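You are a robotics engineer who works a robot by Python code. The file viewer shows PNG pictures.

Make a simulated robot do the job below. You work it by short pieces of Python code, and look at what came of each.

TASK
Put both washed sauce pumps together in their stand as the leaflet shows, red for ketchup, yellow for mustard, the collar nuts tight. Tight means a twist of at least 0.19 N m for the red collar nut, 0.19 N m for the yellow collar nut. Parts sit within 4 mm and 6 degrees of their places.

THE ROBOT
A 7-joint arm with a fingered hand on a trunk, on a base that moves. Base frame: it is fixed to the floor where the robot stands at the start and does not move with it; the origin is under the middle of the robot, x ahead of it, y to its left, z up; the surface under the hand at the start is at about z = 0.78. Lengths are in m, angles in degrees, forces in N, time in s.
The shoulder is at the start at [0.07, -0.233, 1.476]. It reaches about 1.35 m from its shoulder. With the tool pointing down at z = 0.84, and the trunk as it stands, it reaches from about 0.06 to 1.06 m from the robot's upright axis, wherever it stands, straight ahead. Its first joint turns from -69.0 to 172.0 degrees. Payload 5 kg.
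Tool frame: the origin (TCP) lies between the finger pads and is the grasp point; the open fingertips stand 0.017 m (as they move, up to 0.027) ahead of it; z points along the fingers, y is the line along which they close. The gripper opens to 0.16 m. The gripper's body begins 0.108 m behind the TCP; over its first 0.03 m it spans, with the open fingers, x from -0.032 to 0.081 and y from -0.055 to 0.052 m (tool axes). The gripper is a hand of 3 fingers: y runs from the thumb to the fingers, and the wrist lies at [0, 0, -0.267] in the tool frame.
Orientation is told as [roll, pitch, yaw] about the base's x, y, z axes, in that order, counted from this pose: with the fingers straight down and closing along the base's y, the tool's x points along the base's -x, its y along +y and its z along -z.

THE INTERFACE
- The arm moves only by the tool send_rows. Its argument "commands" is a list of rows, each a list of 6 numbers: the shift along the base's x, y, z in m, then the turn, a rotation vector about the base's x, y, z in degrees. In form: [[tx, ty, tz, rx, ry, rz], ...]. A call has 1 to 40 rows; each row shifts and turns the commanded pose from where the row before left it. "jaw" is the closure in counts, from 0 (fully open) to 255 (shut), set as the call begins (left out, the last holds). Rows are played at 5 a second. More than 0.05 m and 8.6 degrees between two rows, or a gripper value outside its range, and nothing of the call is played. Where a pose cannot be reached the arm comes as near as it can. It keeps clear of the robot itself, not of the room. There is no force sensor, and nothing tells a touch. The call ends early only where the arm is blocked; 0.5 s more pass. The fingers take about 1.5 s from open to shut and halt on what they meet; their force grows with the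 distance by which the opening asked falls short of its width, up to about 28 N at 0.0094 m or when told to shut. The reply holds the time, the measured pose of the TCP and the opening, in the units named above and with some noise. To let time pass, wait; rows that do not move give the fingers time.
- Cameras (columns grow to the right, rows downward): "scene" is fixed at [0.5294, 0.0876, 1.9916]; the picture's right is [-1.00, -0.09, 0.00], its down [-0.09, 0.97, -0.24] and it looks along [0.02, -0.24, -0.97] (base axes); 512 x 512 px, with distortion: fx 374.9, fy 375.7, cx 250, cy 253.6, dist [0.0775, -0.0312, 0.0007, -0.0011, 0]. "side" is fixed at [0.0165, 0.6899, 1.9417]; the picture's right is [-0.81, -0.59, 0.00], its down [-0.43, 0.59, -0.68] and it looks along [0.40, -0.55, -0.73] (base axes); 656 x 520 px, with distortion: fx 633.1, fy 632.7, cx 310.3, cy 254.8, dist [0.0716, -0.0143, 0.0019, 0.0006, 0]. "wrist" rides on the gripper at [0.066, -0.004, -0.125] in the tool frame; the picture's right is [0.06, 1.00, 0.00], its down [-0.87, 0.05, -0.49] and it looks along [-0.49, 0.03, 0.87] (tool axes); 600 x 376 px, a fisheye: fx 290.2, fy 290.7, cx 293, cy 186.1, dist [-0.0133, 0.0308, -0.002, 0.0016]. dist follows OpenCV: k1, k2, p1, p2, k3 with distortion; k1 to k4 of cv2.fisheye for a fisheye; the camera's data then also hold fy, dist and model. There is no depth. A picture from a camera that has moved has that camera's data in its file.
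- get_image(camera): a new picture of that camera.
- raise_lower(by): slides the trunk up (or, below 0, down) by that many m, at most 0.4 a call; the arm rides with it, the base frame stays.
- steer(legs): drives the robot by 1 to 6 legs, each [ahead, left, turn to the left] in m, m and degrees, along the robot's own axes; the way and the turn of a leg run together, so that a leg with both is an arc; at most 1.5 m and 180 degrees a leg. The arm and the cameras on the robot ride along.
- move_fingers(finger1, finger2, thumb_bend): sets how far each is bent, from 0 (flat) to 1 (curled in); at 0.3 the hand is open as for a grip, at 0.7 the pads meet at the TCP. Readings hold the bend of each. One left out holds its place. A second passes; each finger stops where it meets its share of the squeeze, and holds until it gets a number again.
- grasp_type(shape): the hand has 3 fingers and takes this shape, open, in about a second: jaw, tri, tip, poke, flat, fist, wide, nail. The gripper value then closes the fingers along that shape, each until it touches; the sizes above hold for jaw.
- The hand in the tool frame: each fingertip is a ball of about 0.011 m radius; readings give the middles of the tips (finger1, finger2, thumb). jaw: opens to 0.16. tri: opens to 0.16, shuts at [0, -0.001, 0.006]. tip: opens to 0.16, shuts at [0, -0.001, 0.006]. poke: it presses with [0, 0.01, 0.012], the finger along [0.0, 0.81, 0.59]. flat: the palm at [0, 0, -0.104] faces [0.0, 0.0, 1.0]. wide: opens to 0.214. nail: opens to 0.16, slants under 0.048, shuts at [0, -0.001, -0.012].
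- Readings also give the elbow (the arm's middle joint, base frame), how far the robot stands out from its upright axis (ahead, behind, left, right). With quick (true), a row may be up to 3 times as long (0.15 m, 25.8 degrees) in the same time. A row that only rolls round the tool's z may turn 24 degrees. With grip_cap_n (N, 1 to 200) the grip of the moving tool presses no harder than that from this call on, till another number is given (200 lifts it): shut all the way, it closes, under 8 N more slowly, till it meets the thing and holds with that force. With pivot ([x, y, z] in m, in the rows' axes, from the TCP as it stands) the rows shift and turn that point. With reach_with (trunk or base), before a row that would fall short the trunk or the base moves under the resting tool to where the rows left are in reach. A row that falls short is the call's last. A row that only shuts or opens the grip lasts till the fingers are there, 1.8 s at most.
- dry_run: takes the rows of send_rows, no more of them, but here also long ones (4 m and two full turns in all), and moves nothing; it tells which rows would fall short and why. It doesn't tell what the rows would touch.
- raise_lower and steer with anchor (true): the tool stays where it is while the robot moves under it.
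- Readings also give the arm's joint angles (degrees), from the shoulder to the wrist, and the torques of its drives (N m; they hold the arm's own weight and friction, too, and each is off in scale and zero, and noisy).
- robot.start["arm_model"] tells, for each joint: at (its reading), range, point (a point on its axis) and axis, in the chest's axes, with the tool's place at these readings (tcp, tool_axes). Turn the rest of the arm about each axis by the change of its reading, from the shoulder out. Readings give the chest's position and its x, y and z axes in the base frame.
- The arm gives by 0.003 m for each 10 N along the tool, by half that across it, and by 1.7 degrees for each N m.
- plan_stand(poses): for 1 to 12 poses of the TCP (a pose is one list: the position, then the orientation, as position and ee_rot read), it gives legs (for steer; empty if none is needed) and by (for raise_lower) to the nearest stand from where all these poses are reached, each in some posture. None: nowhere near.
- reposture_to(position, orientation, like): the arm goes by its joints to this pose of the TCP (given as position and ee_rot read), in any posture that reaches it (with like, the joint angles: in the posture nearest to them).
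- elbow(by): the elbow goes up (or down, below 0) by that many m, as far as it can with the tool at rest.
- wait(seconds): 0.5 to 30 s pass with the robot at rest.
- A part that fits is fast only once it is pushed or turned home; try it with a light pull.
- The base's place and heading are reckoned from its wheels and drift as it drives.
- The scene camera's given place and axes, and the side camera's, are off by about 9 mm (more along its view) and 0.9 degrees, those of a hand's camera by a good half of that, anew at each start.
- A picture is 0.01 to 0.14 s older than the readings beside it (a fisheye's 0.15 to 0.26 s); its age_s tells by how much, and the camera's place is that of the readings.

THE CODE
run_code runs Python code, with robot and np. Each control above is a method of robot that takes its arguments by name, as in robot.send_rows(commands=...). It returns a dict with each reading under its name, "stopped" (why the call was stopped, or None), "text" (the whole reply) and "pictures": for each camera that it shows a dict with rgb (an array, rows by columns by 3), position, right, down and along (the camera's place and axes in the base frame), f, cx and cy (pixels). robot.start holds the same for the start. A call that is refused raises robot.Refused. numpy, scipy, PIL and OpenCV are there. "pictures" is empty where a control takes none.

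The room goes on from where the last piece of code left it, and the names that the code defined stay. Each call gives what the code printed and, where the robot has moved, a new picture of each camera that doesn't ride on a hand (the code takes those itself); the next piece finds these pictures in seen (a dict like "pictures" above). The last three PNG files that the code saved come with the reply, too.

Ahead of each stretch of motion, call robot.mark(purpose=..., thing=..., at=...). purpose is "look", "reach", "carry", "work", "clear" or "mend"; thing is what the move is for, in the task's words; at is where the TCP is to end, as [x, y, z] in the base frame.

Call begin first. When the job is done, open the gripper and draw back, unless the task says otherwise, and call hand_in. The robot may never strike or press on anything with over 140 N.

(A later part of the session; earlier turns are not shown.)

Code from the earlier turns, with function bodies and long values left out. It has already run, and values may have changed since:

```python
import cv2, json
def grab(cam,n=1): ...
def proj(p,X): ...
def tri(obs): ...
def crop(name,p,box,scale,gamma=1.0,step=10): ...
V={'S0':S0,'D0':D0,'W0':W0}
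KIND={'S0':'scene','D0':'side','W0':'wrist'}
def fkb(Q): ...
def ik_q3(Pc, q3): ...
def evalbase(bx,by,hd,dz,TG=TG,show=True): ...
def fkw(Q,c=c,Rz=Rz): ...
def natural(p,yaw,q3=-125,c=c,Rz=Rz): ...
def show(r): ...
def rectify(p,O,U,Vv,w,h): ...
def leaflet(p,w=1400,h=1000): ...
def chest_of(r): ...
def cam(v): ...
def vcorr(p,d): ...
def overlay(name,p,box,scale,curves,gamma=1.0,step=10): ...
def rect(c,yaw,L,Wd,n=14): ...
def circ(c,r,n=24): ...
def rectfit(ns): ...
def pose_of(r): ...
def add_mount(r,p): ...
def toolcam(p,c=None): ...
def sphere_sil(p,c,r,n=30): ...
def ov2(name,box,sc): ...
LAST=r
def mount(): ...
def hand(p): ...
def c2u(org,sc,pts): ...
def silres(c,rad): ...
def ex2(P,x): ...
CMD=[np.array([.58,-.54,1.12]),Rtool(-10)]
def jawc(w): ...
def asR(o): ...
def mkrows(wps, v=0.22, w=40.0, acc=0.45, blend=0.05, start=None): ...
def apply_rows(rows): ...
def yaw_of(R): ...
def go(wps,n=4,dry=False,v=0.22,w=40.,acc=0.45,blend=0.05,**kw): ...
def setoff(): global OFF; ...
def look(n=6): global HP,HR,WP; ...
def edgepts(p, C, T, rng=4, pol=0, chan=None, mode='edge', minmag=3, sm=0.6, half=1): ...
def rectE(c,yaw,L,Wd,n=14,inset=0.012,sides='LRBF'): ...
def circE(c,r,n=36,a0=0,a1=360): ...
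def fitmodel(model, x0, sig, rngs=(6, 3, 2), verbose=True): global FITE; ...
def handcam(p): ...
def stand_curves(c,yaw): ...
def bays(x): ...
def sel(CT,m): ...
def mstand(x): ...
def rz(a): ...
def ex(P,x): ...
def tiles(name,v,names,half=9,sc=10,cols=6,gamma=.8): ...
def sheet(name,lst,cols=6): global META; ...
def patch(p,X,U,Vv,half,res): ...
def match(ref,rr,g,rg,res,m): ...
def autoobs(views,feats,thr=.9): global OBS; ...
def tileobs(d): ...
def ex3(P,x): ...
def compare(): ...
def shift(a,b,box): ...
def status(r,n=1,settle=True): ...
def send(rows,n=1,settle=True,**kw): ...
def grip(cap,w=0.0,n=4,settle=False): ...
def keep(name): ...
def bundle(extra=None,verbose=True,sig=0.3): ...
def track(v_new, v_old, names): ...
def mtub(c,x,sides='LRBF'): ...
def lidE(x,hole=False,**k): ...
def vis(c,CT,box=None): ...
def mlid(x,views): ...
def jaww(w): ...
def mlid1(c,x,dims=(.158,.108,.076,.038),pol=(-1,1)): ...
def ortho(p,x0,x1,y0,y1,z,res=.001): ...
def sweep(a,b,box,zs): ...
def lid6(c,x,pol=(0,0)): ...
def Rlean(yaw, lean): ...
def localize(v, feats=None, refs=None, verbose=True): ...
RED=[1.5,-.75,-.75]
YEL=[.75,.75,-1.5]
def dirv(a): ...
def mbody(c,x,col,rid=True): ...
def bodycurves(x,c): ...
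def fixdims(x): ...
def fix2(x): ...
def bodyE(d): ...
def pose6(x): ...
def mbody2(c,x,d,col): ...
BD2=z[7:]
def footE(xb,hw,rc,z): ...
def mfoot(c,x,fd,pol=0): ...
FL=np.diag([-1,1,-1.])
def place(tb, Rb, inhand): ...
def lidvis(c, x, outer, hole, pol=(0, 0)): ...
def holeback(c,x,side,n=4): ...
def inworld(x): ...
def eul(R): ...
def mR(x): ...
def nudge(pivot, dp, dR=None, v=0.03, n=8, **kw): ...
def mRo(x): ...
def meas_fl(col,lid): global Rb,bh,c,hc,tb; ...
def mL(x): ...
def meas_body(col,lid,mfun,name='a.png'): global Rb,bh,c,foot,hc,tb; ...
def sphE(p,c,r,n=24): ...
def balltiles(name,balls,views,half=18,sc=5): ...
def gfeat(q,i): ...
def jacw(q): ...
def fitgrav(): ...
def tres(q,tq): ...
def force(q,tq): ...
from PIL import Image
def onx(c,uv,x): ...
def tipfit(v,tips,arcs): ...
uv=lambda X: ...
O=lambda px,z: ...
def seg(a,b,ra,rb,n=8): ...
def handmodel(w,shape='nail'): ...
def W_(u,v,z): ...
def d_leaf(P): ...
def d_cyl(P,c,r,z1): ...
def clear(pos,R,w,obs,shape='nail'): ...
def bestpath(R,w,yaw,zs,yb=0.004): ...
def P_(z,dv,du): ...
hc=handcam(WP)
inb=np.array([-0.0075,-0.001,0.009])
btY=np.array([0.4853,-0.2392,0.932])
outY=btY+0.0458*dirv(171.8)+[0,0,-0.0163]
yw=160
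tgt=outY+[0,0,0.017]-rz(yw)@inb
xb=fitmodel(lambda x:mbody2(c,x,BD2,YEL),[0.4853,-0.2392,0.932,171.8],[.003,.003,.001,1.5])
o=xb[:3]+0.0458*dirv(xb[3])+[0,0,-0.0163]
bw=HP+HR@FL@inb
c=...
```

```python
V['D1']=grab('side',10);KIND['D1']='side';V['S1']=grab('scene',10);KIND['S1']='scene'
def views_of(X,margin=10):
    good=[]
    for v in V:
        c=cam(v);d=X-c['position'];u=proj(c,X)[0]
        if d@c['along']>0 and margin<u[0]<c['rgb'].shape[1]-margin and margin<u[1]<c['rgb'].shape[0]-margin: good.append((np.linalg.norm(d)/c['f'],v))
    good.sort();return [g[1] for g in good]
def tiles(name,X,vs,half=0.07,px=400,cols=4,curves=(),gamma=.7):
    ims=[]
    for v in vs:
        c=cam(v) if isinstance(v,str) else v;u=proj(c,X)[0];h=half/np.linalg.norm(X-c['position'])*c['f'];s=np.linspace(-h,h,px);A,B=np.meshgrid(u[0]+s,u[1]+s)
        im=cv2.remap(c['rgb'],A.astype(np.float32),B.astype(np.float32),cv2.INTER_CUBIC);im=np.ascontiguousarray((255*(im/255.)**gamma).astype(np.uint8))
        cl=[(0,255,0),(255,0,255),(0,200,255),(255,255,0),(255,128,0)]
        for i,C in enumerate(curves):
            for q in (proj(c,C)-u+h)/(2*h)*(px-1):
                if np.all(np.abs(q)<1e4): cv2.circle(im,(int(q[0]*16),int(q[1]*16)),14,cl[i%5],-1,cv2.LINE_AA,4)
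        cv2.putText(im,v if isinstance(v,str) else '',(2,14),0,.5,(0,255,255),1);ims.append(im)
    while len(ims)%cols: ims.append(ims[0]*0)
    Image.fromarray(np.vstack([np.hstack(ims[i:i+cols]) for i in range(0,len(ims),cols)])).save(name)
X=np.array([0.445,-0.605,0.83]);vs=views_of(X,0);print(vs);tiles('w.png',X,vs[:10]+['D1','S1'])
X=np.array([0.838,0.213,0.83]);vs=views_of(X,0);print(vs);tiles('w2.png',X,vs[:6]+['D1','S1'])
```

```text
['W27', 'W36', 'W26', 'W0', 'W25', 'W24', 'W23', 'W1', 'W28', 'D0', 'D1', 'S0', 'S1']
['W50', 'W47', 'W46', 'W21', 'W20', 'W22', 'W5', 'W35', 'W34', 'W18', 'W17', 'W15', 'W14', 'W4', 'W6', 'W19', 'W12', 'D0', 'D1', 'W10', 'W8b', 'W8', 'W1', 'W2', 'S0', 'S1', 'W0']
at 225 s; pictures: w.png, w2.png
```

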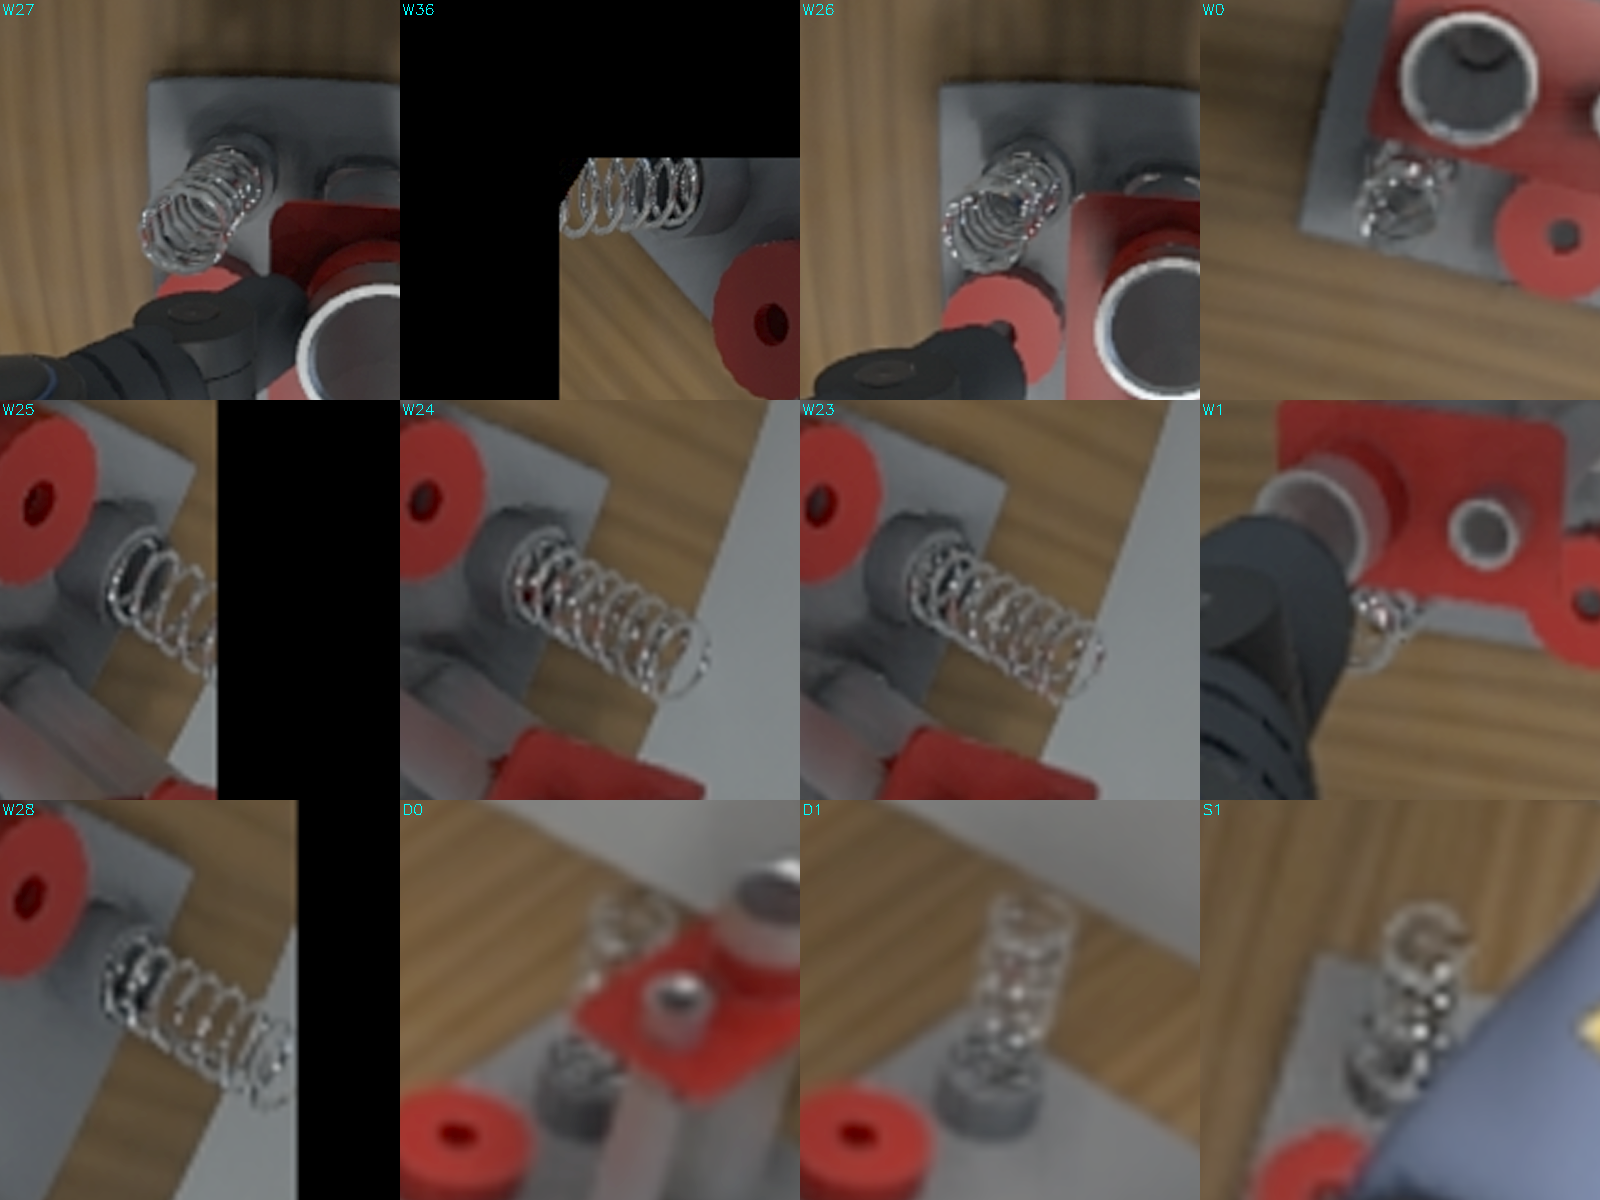

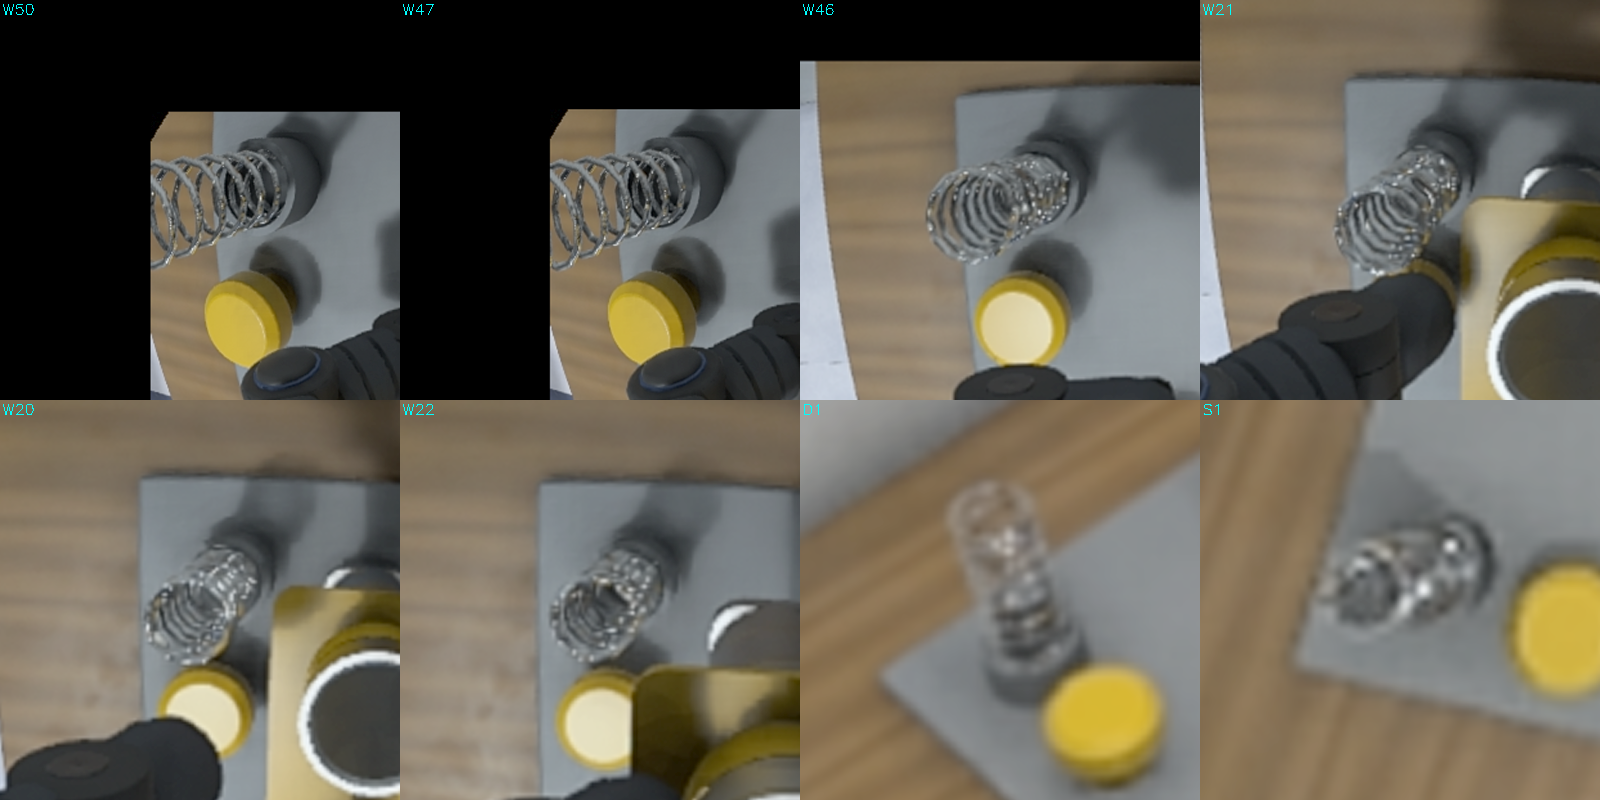

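```python
def tile2px(v,X,q,half=0.07,px=400):
    c=cam(v);u=proj(c,X)[0];h=half/np.linalg.norm(X-c['position'])*c['f'];return u-h+np.array(q,float)/(px-1)*2*h
X=np.array([0.445,-0.605,0.83])
top=[('W27',(183,226)),('W26',(187,228)),('W24',(286,262)),('W23',(281,263)),('D1',(234,113)),('S1',(224,143))]
T_,res=tri([(cam(v),tile2px(v,X,q)) for v,q in top]);print('red top',T_,res)
cup=[('W27',(234,184)),('W24',(136,177)),('W23',(133,176)),('W25',(135,176)),('W28',(133,180))]
C_,res=tri([(cam(v),tile2px(v,X,q)) for v,q in cup]);print('red cup top',C_,res)
X2=np.array([0.838,0.213,0.83])
top=[('W46',(169,219)),('W21',(177,231)),('W20',(185,222)),('W22',(192,219)),('D1',(191,116)),('S1',(163,195))]
T2,res=tri([(cam(v),tile2px(v,X2,q)) for v,q in top]);print('yel top',T2,res)
cup=[('W47',(264,186)),('W50',(260,186)),('W46',(239,193)),('D1',(234,248))]
C2,res=tri([(cam(v),tile2px(v,X2,q)) for v,q in cup]);print('yel cup top',C2,res)
tiles('w.png',X,['W27','W26','W24','W23','W25','W28'],half=0.06,px=520,cols=3,curves=[circ(T_,0.0135),circ(np.r_[T_[:2],C_[2]],0.018),circ(np.r_[T_[:2],0.783],0.018)])
tiles('w2.png',X2,['W47','W46','W21','W20','W22','D1'],half=0.06,px=520,cols=3,curves=[circ(T2,0.0135),circ(np.r_[T2[:2],C2[2]],0.018),circ(np.r_[T2[:2],0.783],0.018)])
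```

```text
red top [ 0.4409 -0.6044  0.8689] [0.0019, 0.0013, 0.0015, 0.0004, 0.0006, 0.0019]
red cup top [ 0.4403 -0.6034  0.803 ] [0.0019, 0.0014, 0.0027, 0.0024, 0.0014]
yel top [0.8379 0.2084 0.8698] [0.0008, 0.0011, 0.0011, 0.0005, 0.0014, 0.0006]
yel cup top [0.8366 0.2081 0.8005] [0.0009, 0.002, 0.0012, 0.0015]
at 225 s; pictures: w.png, w2.png
```

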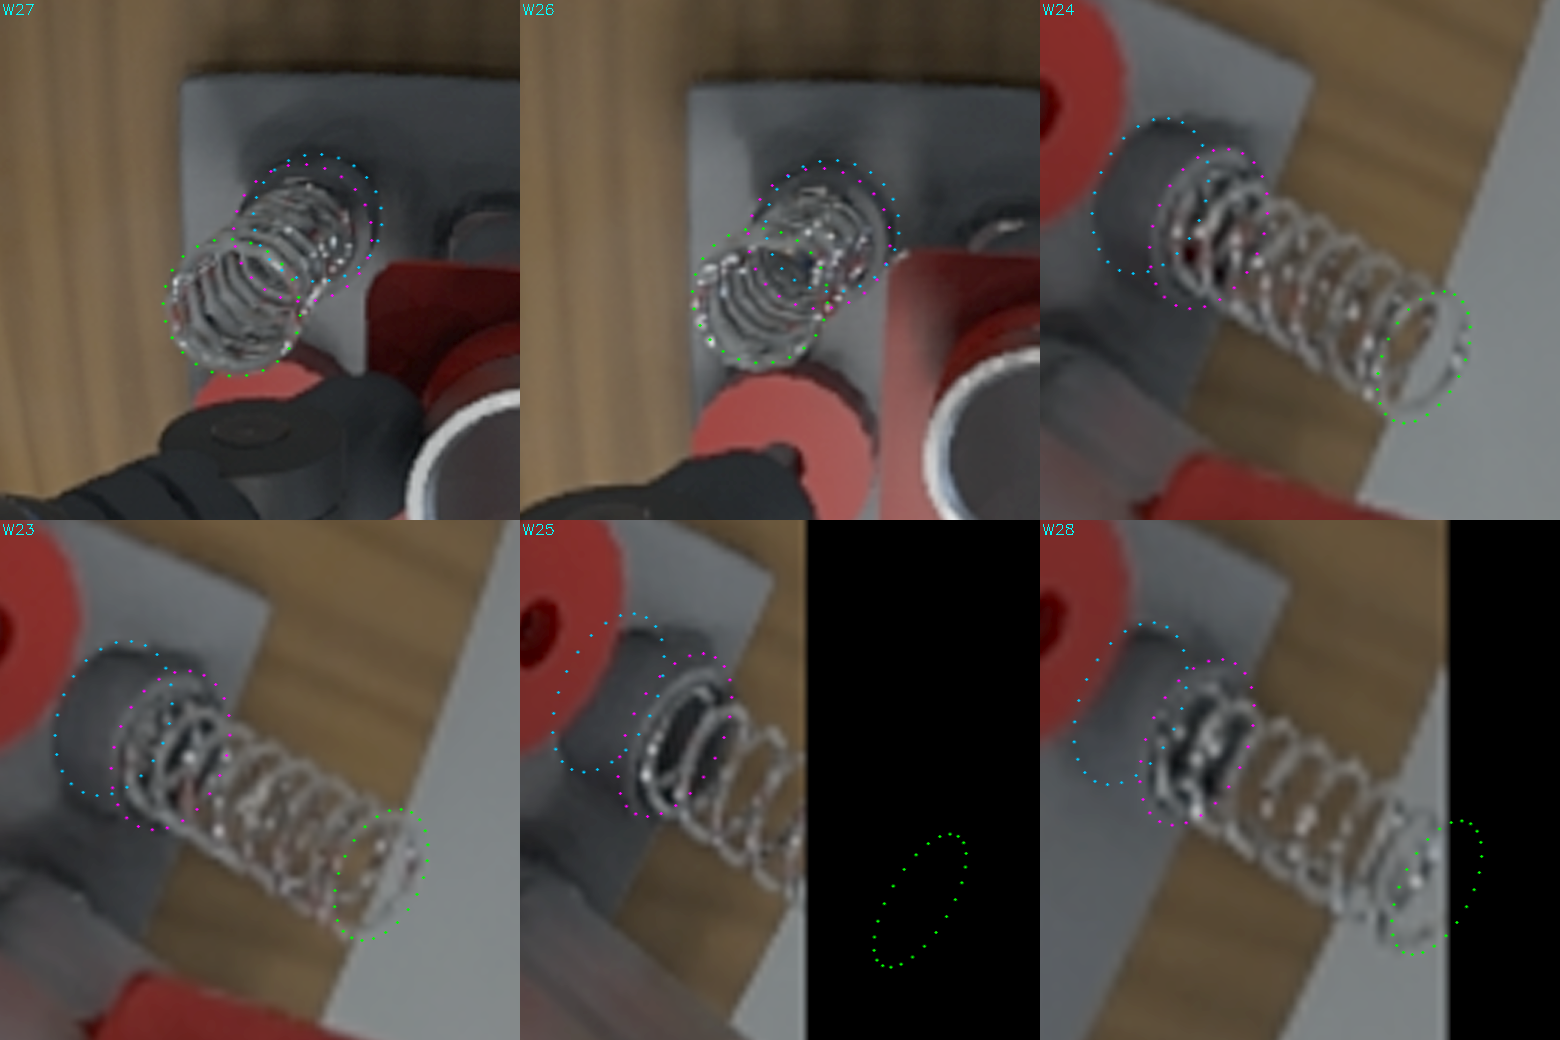

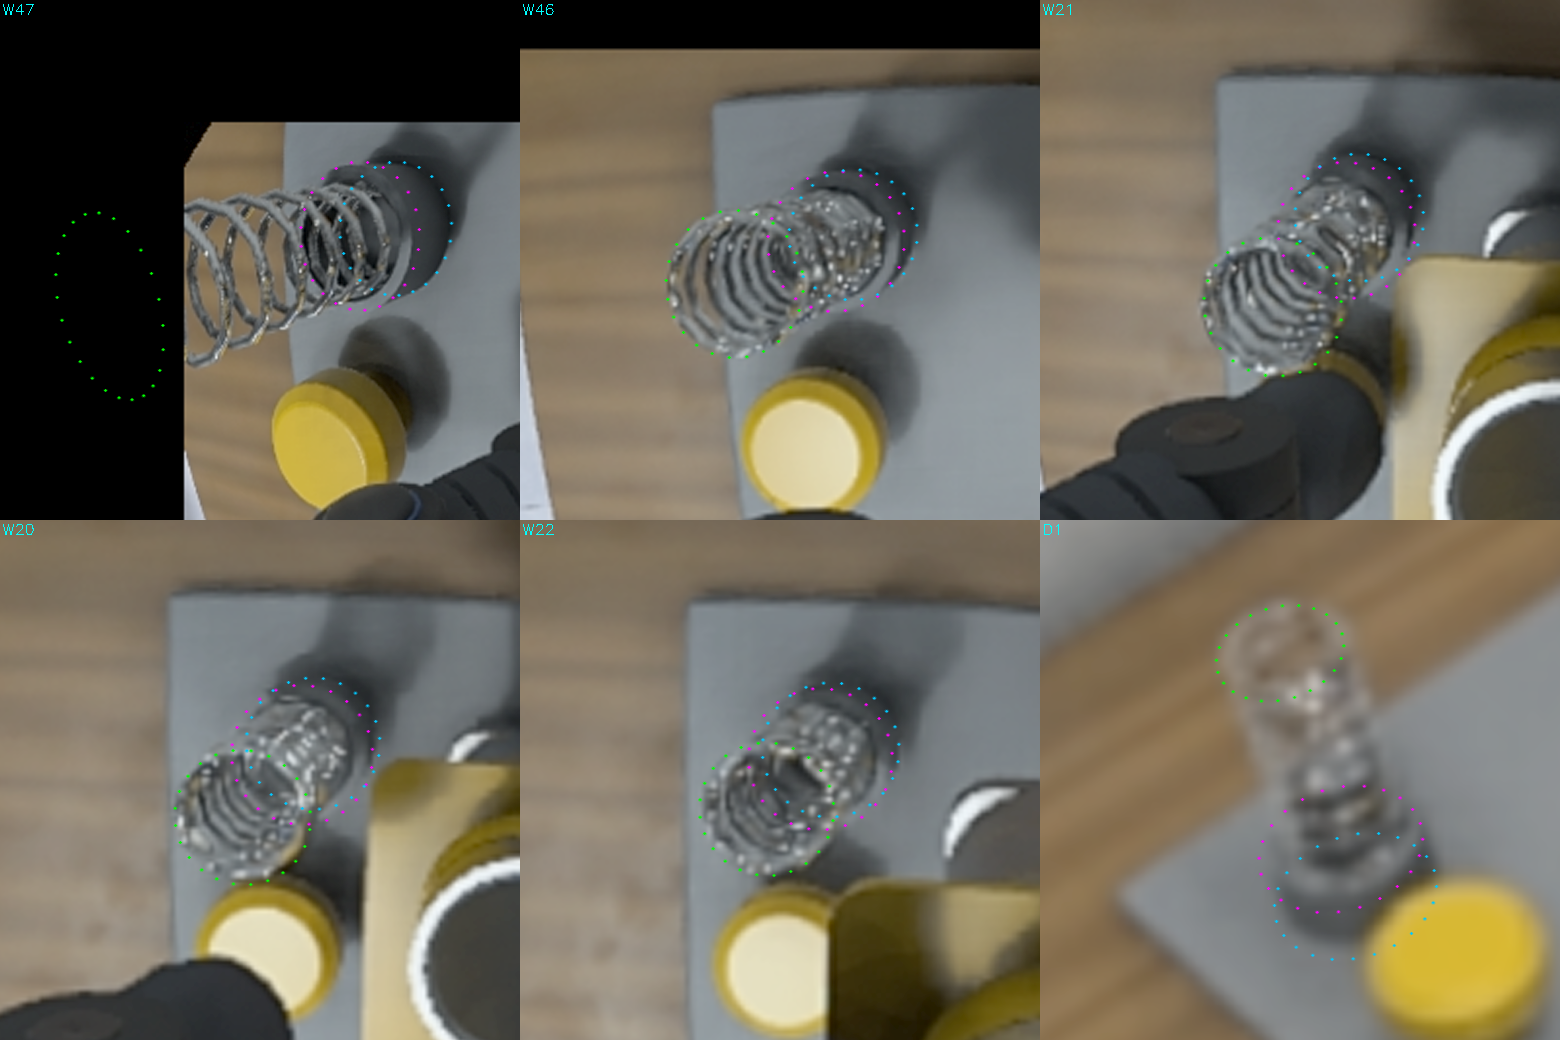

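```python
sprR=np.array([0.4409,-0.6042,0.870]);sprY=np.array([0.8377,0.2084,0.870])
robot.mark(purpose="reach",thing="spring for the red pump",at=[0.441,-0.606,0.85])
OFF=np.array([-0.0005,-0.0015,-0.0015])
yw=70
tg=sprR-rz(yw)@np.array([0,0.002,0]);tg[2]=0.885
r=go([((0.432,-0.233,0.975),158,0.15),((tg[0],tg[1]+0.02,0.97),yw+5),(tg,yw,0.1)],n=8,w=45,jaw=jawc(0.040),grip_cap_n=28)
print(LAST['fingertips'],LAST['grip_width'])
keep('W58');c=cam('W58')
overlay('w.png',c,(200,40,420,260),4.5,[circ(sprR,0.0132),circ(np.r_[sprR[:2],0.803],0.017),circ(np.r_[sprR[:2],0.783],0.017)],0.6)
crop('w2.png',c,(0,0,600,376),2.4,0.7,step=50)
```

```text
Traceback (most recent call last):
  File "code133", line 6, in <module>
    r=go([((0.432,-0.233,0.975),158,0.15),((tg[0],tg[1]+0.02,0.97),yw+5),(tg,yw,0.1)],n=8,w=45,jaw=jawc(0.040),grip_cap_n=28)
  File "code26", line 55, in go
    return send(rows,n,**kw)
  File "code46", line 9, in send
    part=rows[i:i+40];r=robot.send_rows(commands=[[float(a) for a in x] for x in part],**kw);apply_rows(part)
                        ~~~~~~~~~~~~~~~^^^^^^^^^^^^^^^^^^^^^^^^^^^^^^^^^^^^^^^^^^^^^^^^^^^^^
Refused: row 4 steps farther than a row can; nothing moved
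at 225 s; pictures: scene, side
```

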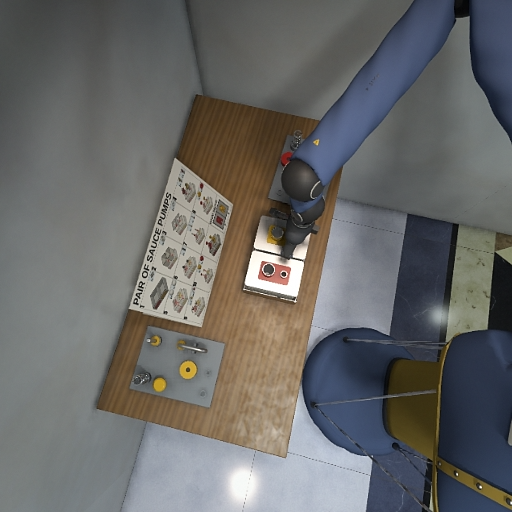

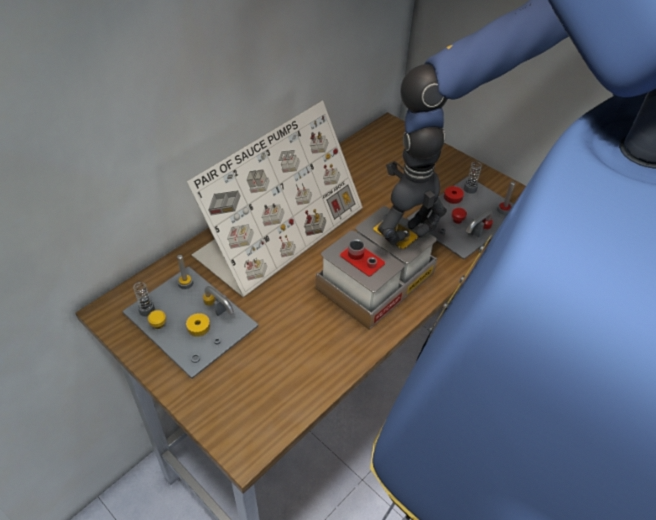

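```python
r=go([((0.432,-0.233,0.975),158,0.15),((tg[0],tg[1]+0.02,0.97),yw+5),(tg,yw,0.1)],n=8,w=41,jaw=jawc(0.040),grip_cap_n=28)
print(LAST['fingertips'],LAST['grip_width'])
keep('W58');c=cam('W58')
overlay('w.png',c,(200,40,420,260),4.5,[circ(sprR,0.0132),circ(np.r_[sprR[:2],0.803],0.017),circ(np.r_[sprR[:2],0.783],0.017)],0.6)
crop('w2.png',c,(0,0,600,376),2.4,0.7,step=50)
```

```text
t 229.2 hand [ 0.4413 -0.6051  0.8844] [-0.03  0.16 69.93] | hand-cmd [-1.9 -1.7 -2.1] rep-cmd [-1.6  0.6  0. ] [0.1, 0.0, 69.9] grip 0.0376
   q [84.1, 85.3, -112.1, 92.6, -62.0, -2.2, -68.3] tq [19.94, 5.23, 16.02, -2.18, -0.11, 0.03, -0.3] elbow wall 0.169 
[[0.0154, 0.0309, -0.0102], [-0.0146, 0.0296, -0.0123], [0.0, -0.0321, -0.0126]] 0.0376
at 229 s; pictures: scene, side, w.png, w2.png
```

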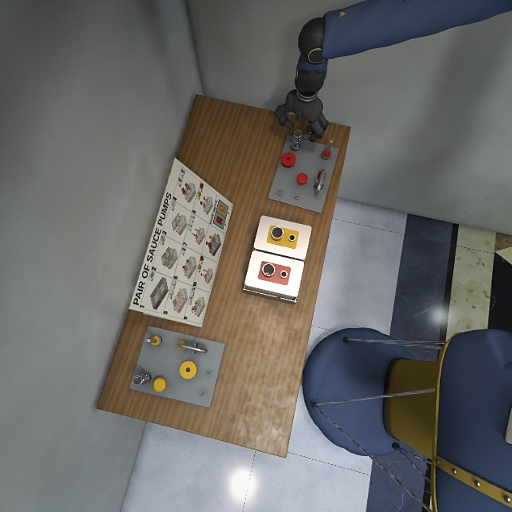

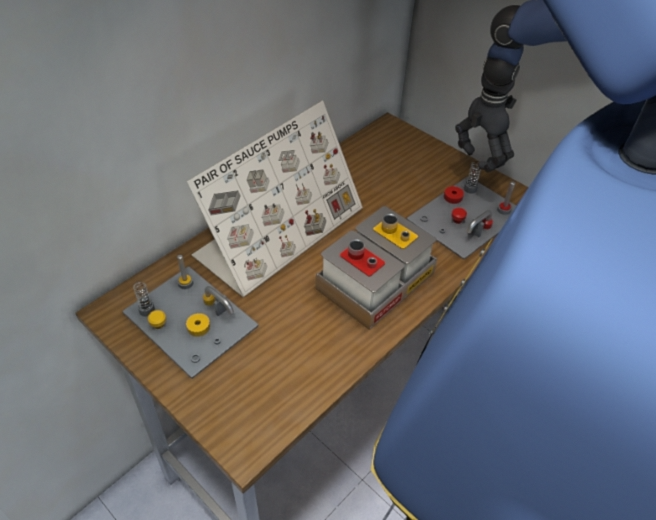

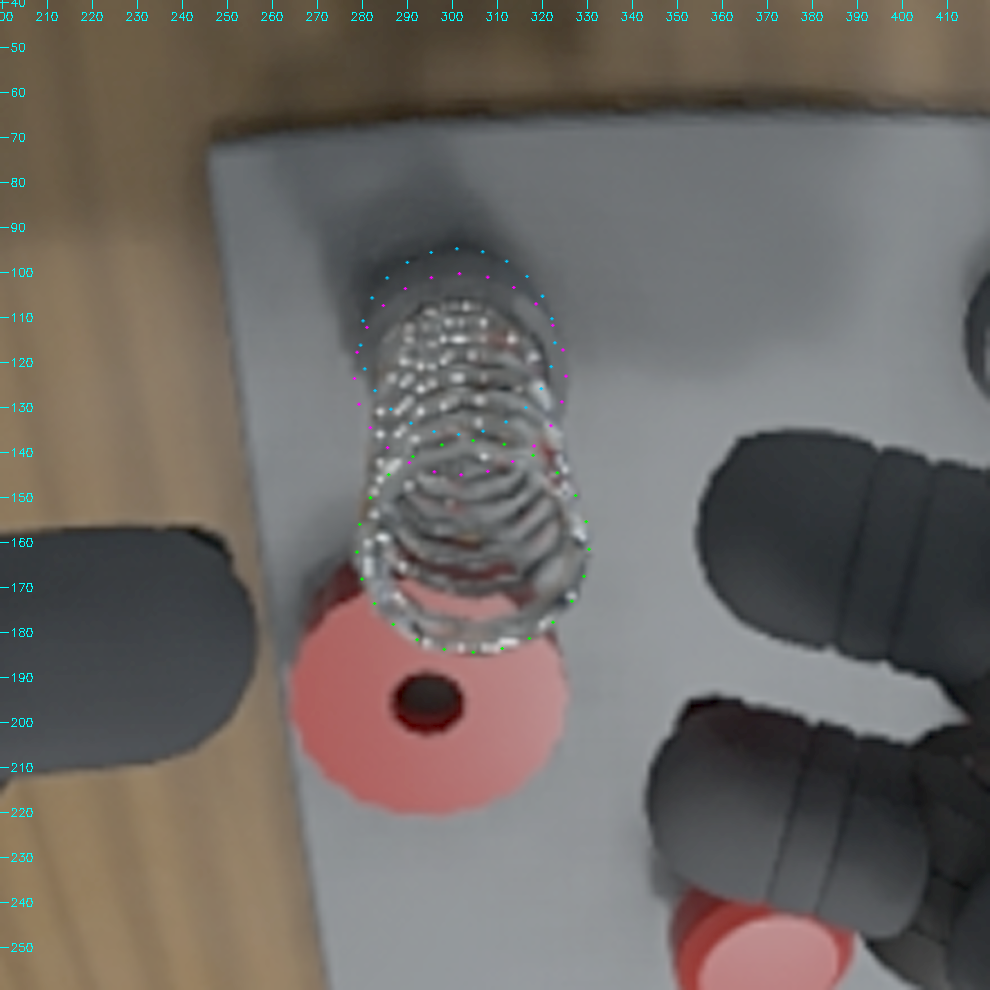

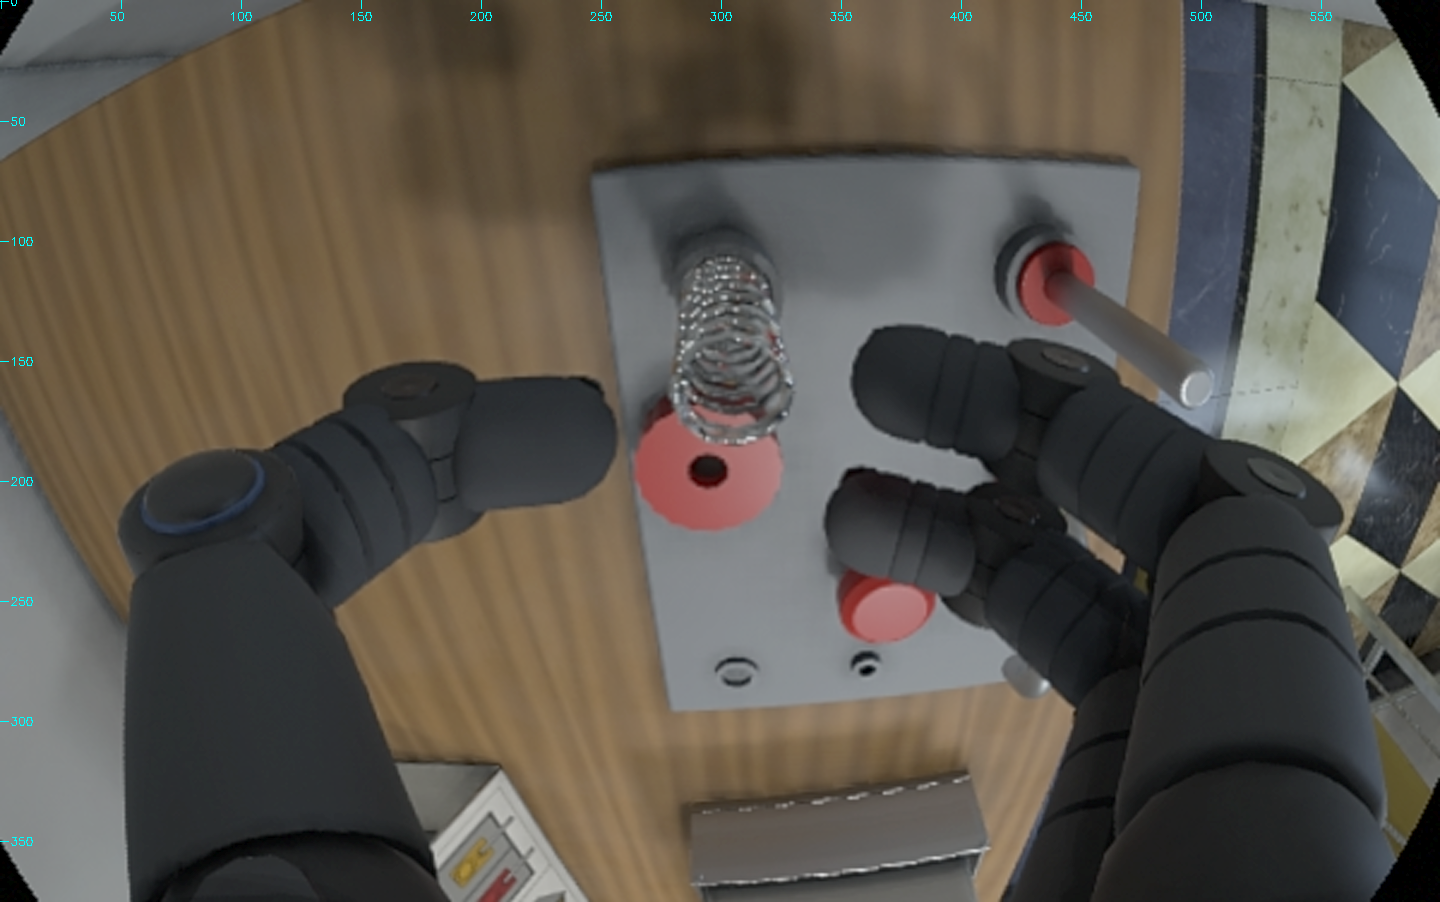

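```python
setoff()
tg=sprR+[0,0.0003,0]-rz(yw)@np.array([0,0.0016,0]);tg[2]=0.849
r=go([(tg,yw,0.05)],n=6,acc=0.25)
keep('W59');hc=handcam(WP)
a=overlay(None,hc,(230,80,400,250),4.5,[circ(np.array([0,0.0016,0.870-HP[2]]),0.0132),circ(np.array([0,0.0016,0.803-HP[2]]),0.017)],0.6)
r=send([[0]*6,[0]*6],6,settle=True,jaw=255,grip_cap_n=4)
print(LAST['fingertips'],LAST['grip_width'])
keep('W60');hc=handcam(WP)
b=overlay(None,hc,(230,80,400,250),4.5,[circ(np.array([0,0.0016,0.870-HP[2]]),0.0132),circ(np.array([0,0.0016,0.803-HP[2]]),0.017)],0.6)
Image.fromarray(np.hstack([a,b])).save('w.png')
```

```text
t 230.9 hand [ 0.4429 -0.6049  0.8492] [-0.    0.24 69.93] | hand-cmd [-1.4 -2.2 -1.9] rep-cmd [-0.6 -1.8  0.1] [0.1, 0.0, 69.9] grip 0.0376
   q [80.8, 83.3, -113.1, 90.4, -57.8, -1.8, -68.3] tq [21.42, 8.1, 15.73, -3.75, -0.18, 0.29, -0.37] elbow wall 0.172 
t 233.0 hand [ 0.4424 -0.605   0.8491] [ 0.04  0.22 69.93] | hand-cmd [-1.9 -2.2 -1.9] rep-cmd [-1.1 -1.8 -0.1] [0.1, 0.0, 69.9] grip 0.0167
   q [80.8, 83.3, -113.1, 90.4, -57.8, -1.7, -68.3] tq [21.62, 7.8, 14.79, -3.31, 0.28, 0.07, -0.29] elbow wall 0.172 
[[0.0153, 0.0176, -0.0106], [-0.0153, 0.0181, -0.0109], [0.0001, -0.0216, -0.0131]] 0.0167
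at 233 s; pictures: scene, side, w.png
```

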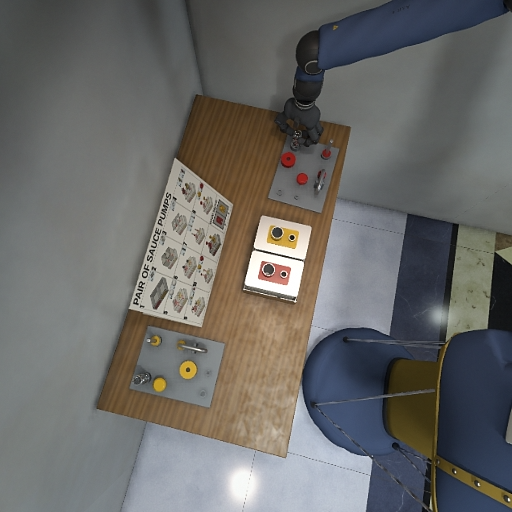

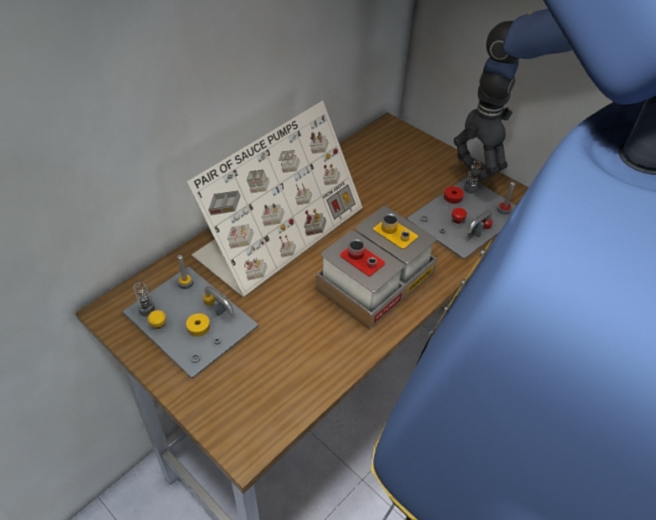

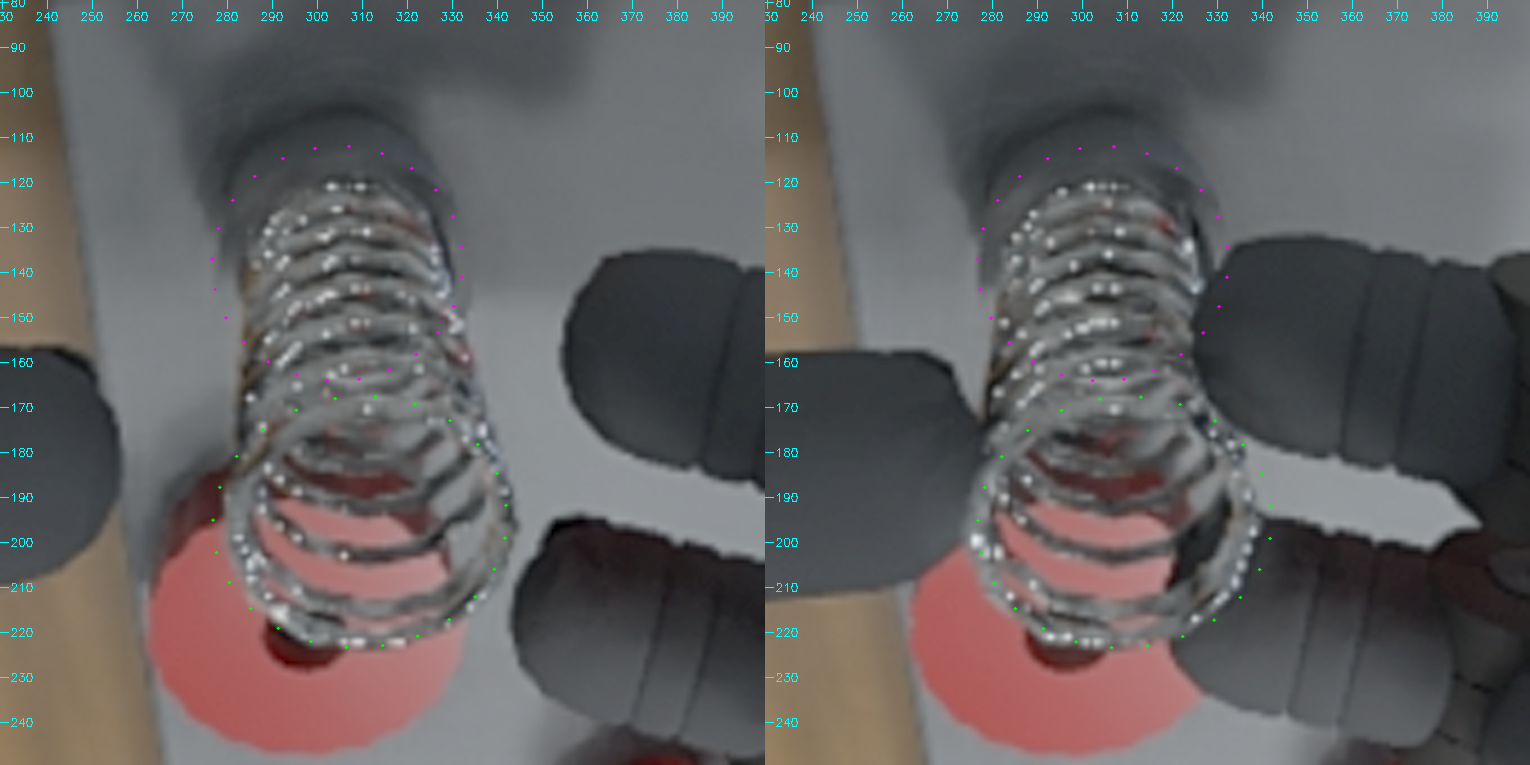

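```python
robot.mark(purpose="carry",thing="spring for the red pump",at=[0.5015,-0.128,0.937])
r=send(mkrows([(CMD[0]+[0,0,0.03],CMD[1],0.04),(CMD[0]+[0,0,0.09],CMD[1],0.12)],acc=.25),8)
print(LAST['fingertips'],LAST['grip_width'])
keep('W61');hc=handcam(WP)
overlay('w.png',hc,(250,85,370,235),7,[circ(np.array([0,0.0005,0.021]),0.013),circ(np.array([0,0.0005,-0.066]),0.013)],0.6)
```

```text
t 235.8 hand [ 0.4431 -0.6056  0.9389] [-0.02  0.18 69.95] | hand-cmd [-1.3 -2.9 -2.2] rep-cmd [-0.  -0.2 -0.2] [0.0, 0.0, 69.9] grip 0.0163
   q [85.5, 87.4, -106.4, 94.8, -69.1, -2.4, -68.3] tq [19.75, 3.97, 16.45, -2.67, -0.12, 0.18, -0.28] elbow wall 0.165 
[[0.0147, 0.0174, -0.0114], [-0.0153, 0.0181, -0.0109], [0.0001, -0.0216, -0.0131]] 0.0163
at 236 s; pictures: scene, side, w.png
```

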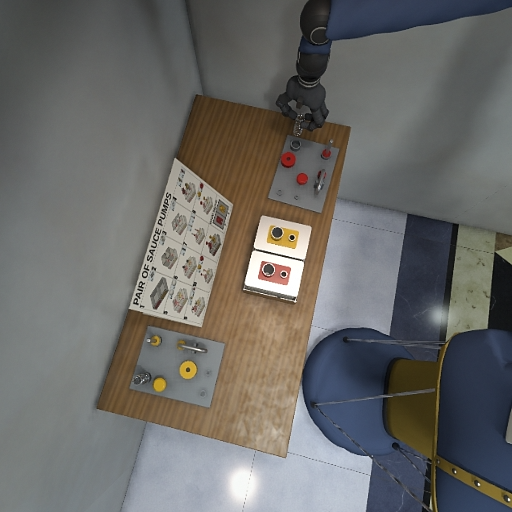

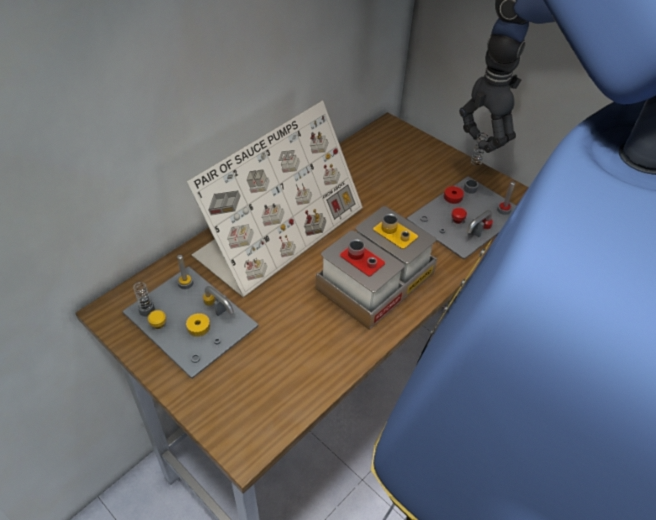

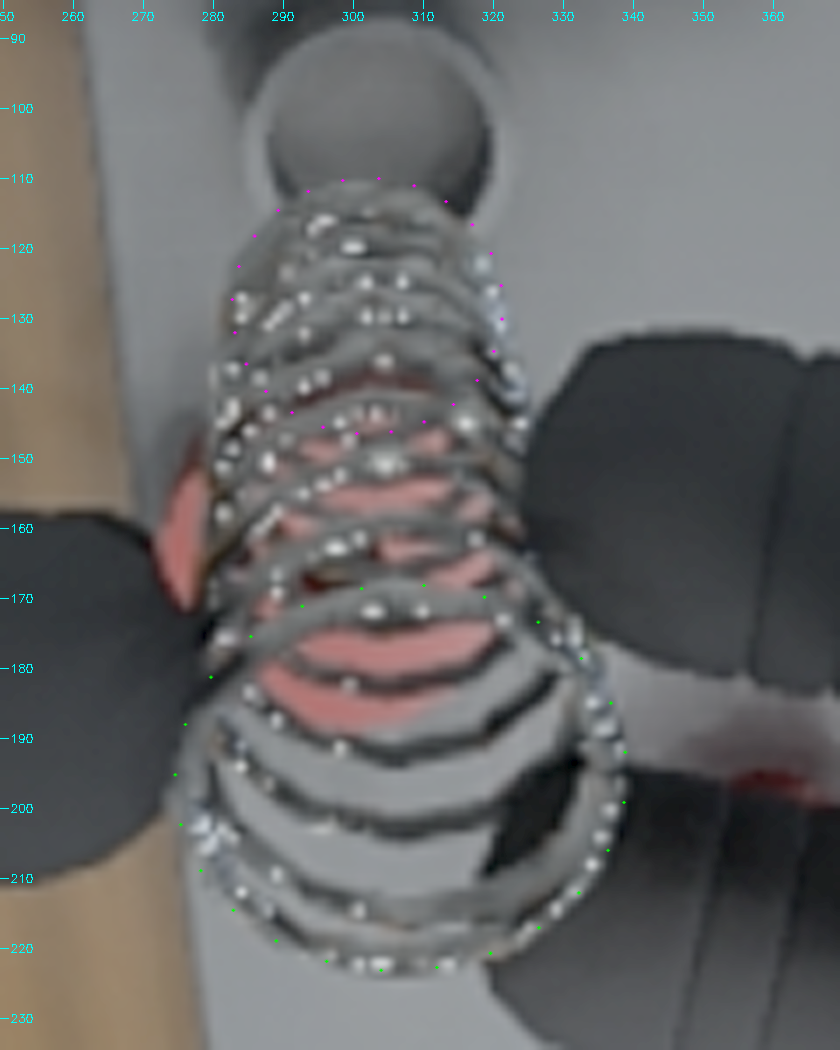

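```python
btR=np.array([0.5012,-0.1267,0.9323])
inb=np.array([0,0.0003,-0.066]);yw=-8
OFF=np.array([-0.0003,-0.0015,-0.0015])
tgt=btR+[0,0,0.010]-rz(yw)@inb
r=go([((0.447,-0.57,1.03),62),(tgt+[-0.002,-0.02,0.03],yw+2),(tgt,yw,0.06)],n=8,v=0.22,acc=0.35)
print(LAST['fingertips'],LAST['grip_width'])
keep('W62');c=cam('W62')
xb=fitmodel(lambda x:mbody2(c,x,BD2,RED),[0.5012,-0.1267,0.932,172.1],[.002,.002,.001,1.])
bw=HP+HR@FL@inb;print('diff',(xb[:3]-bw)*1000)
overlay('w.png',c,(240,20,370,235),5.5,[circ(xb[:3],0.0179,48),circ(bw,0.013),circ(xb[:3]+0.0458*dirv(xb[3])+[0,0,-0.0163],0.0099)],0.6)
```

```text
t 240.6 hand [ 0.5    -0.1257  1.0091] [ 0.06 -0.18 -7.79] | hand-cmd [-1.4 -0.2 -0.7] rep-cmd [-0.7  0.2  0.8] [0.1, -0.3, -7.9] grip 0.0163
   q [85.1, 58.0, -99.6, 130.3, -81.1, -11.3, 74.2] tq [34.15, 2.77, 13.76, -0.12, -0.11, 0.17, -0.23] elbow wall 0.279 
[[0.0147, 0.0174, -0.0114], [-0.0153, 0.0181, -0.0109], [0.0001, -0.0216, -0.0131]] 0.0163
fit [  0.499   -0.1283   0.9325 172.1673] n [34, 27, 23, 24, 24] med res 0.20 sd [0.0001 0.0001 0.0003 0.0956]
diff [ -1.3398  -2.8955 -10.6051]
at 241 s; pictures: scene, side, w.png
```

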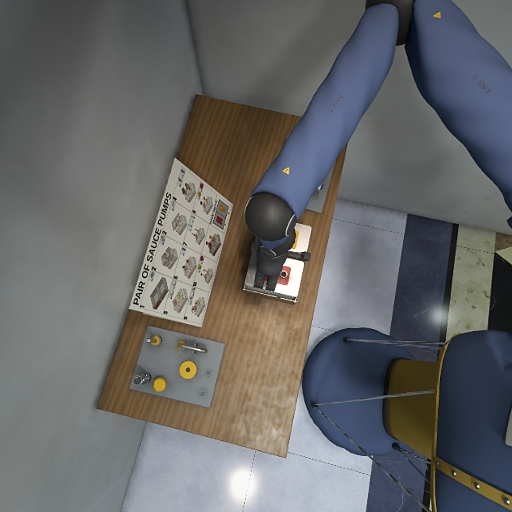

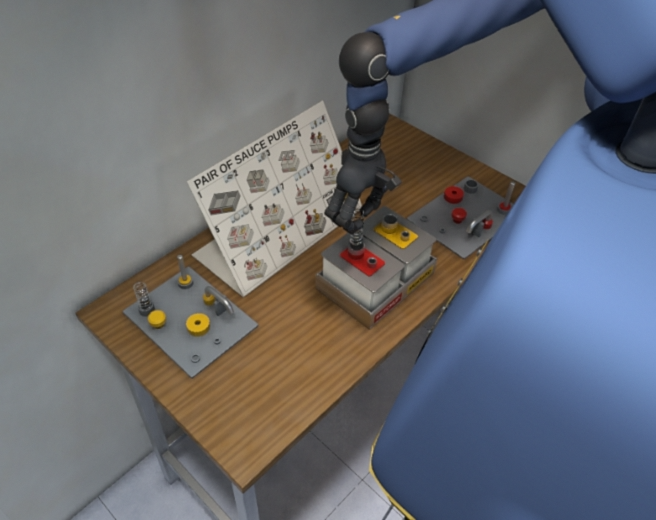

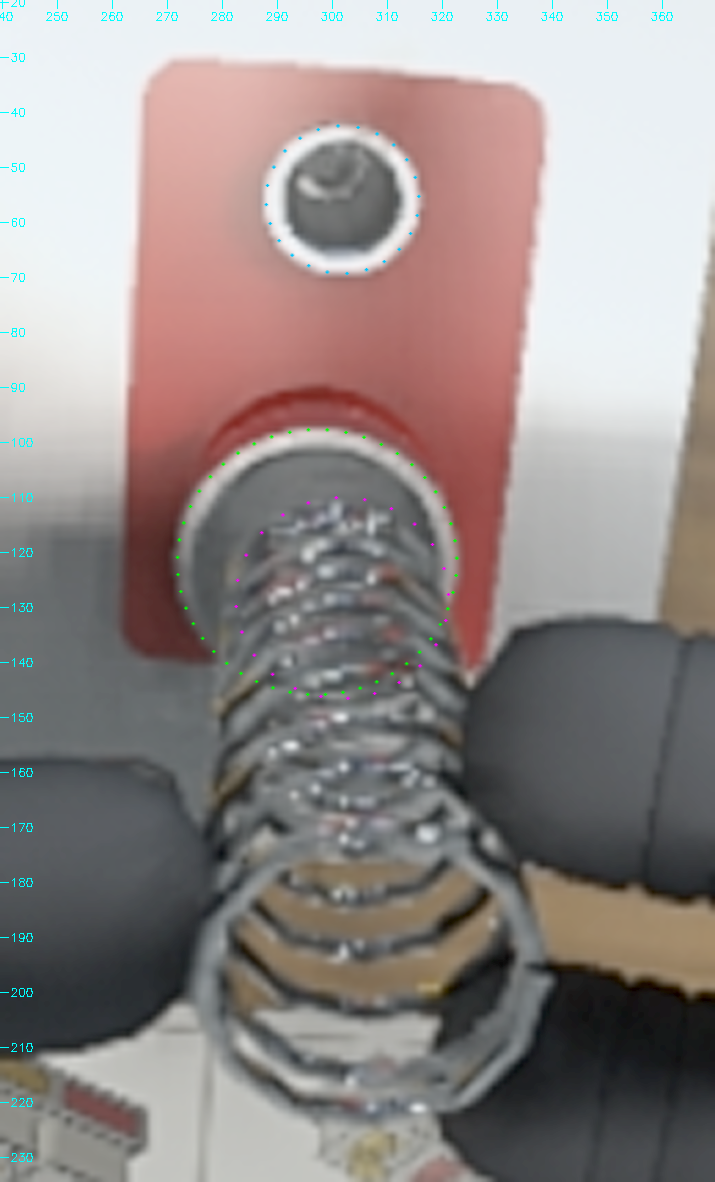

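```python
inb=np.array([0,-0.0001,-0.066])
bw=HP+HR@FL@inb;d=xb[:3]-bw
r=send(mkrows([(CMD[0]+[d[0]*.85,d[1]*.85,d[2]+0.003],CMD[1])],v=0.03,acc=.15),8)
keep('W63');c=cam('W63')
xb=fitmodel(lambda x:mbody2(c,x,BD2,RED),xb,[.002,.002,.001,1.])
bw=HP+HR@FL@inb;print('diff',(xb[:3]-bw)*1000)
overlay('w.png',c,(260,80,345,165),11,[circ(xb[:3],0.0179,48),circ(bw,0.013)],0.6)
```

```text
t 242.2 hand [ 0.4988 -0.1287  1.0001] [-0.06 -0.12 -7.82] | hand-cmd [-1.6 -1.1 -2.1] rep-cmd [-1.  -0.2 -0.6] [0.0, -0.2, -7.9] grip 0.0163
   q [87.9, 57.7, -105.4, 129.7, -77.5, -12.2, 73.4] tq [34.77, 0.2, 13.24, -0.64, 0.0, 0.05, -0.34] elbow wall 0.281 
fit [  0.4991  -0.1276   0.9312 172.1925] n [31, 27, 22, 24, 24] med res 0.19 sd [0.0001 0.0001 0.0003 0.0929]
diff [ 0.2042  1.251  -2.947 ]
at 242 s; pictures: scene, side, w.png
```

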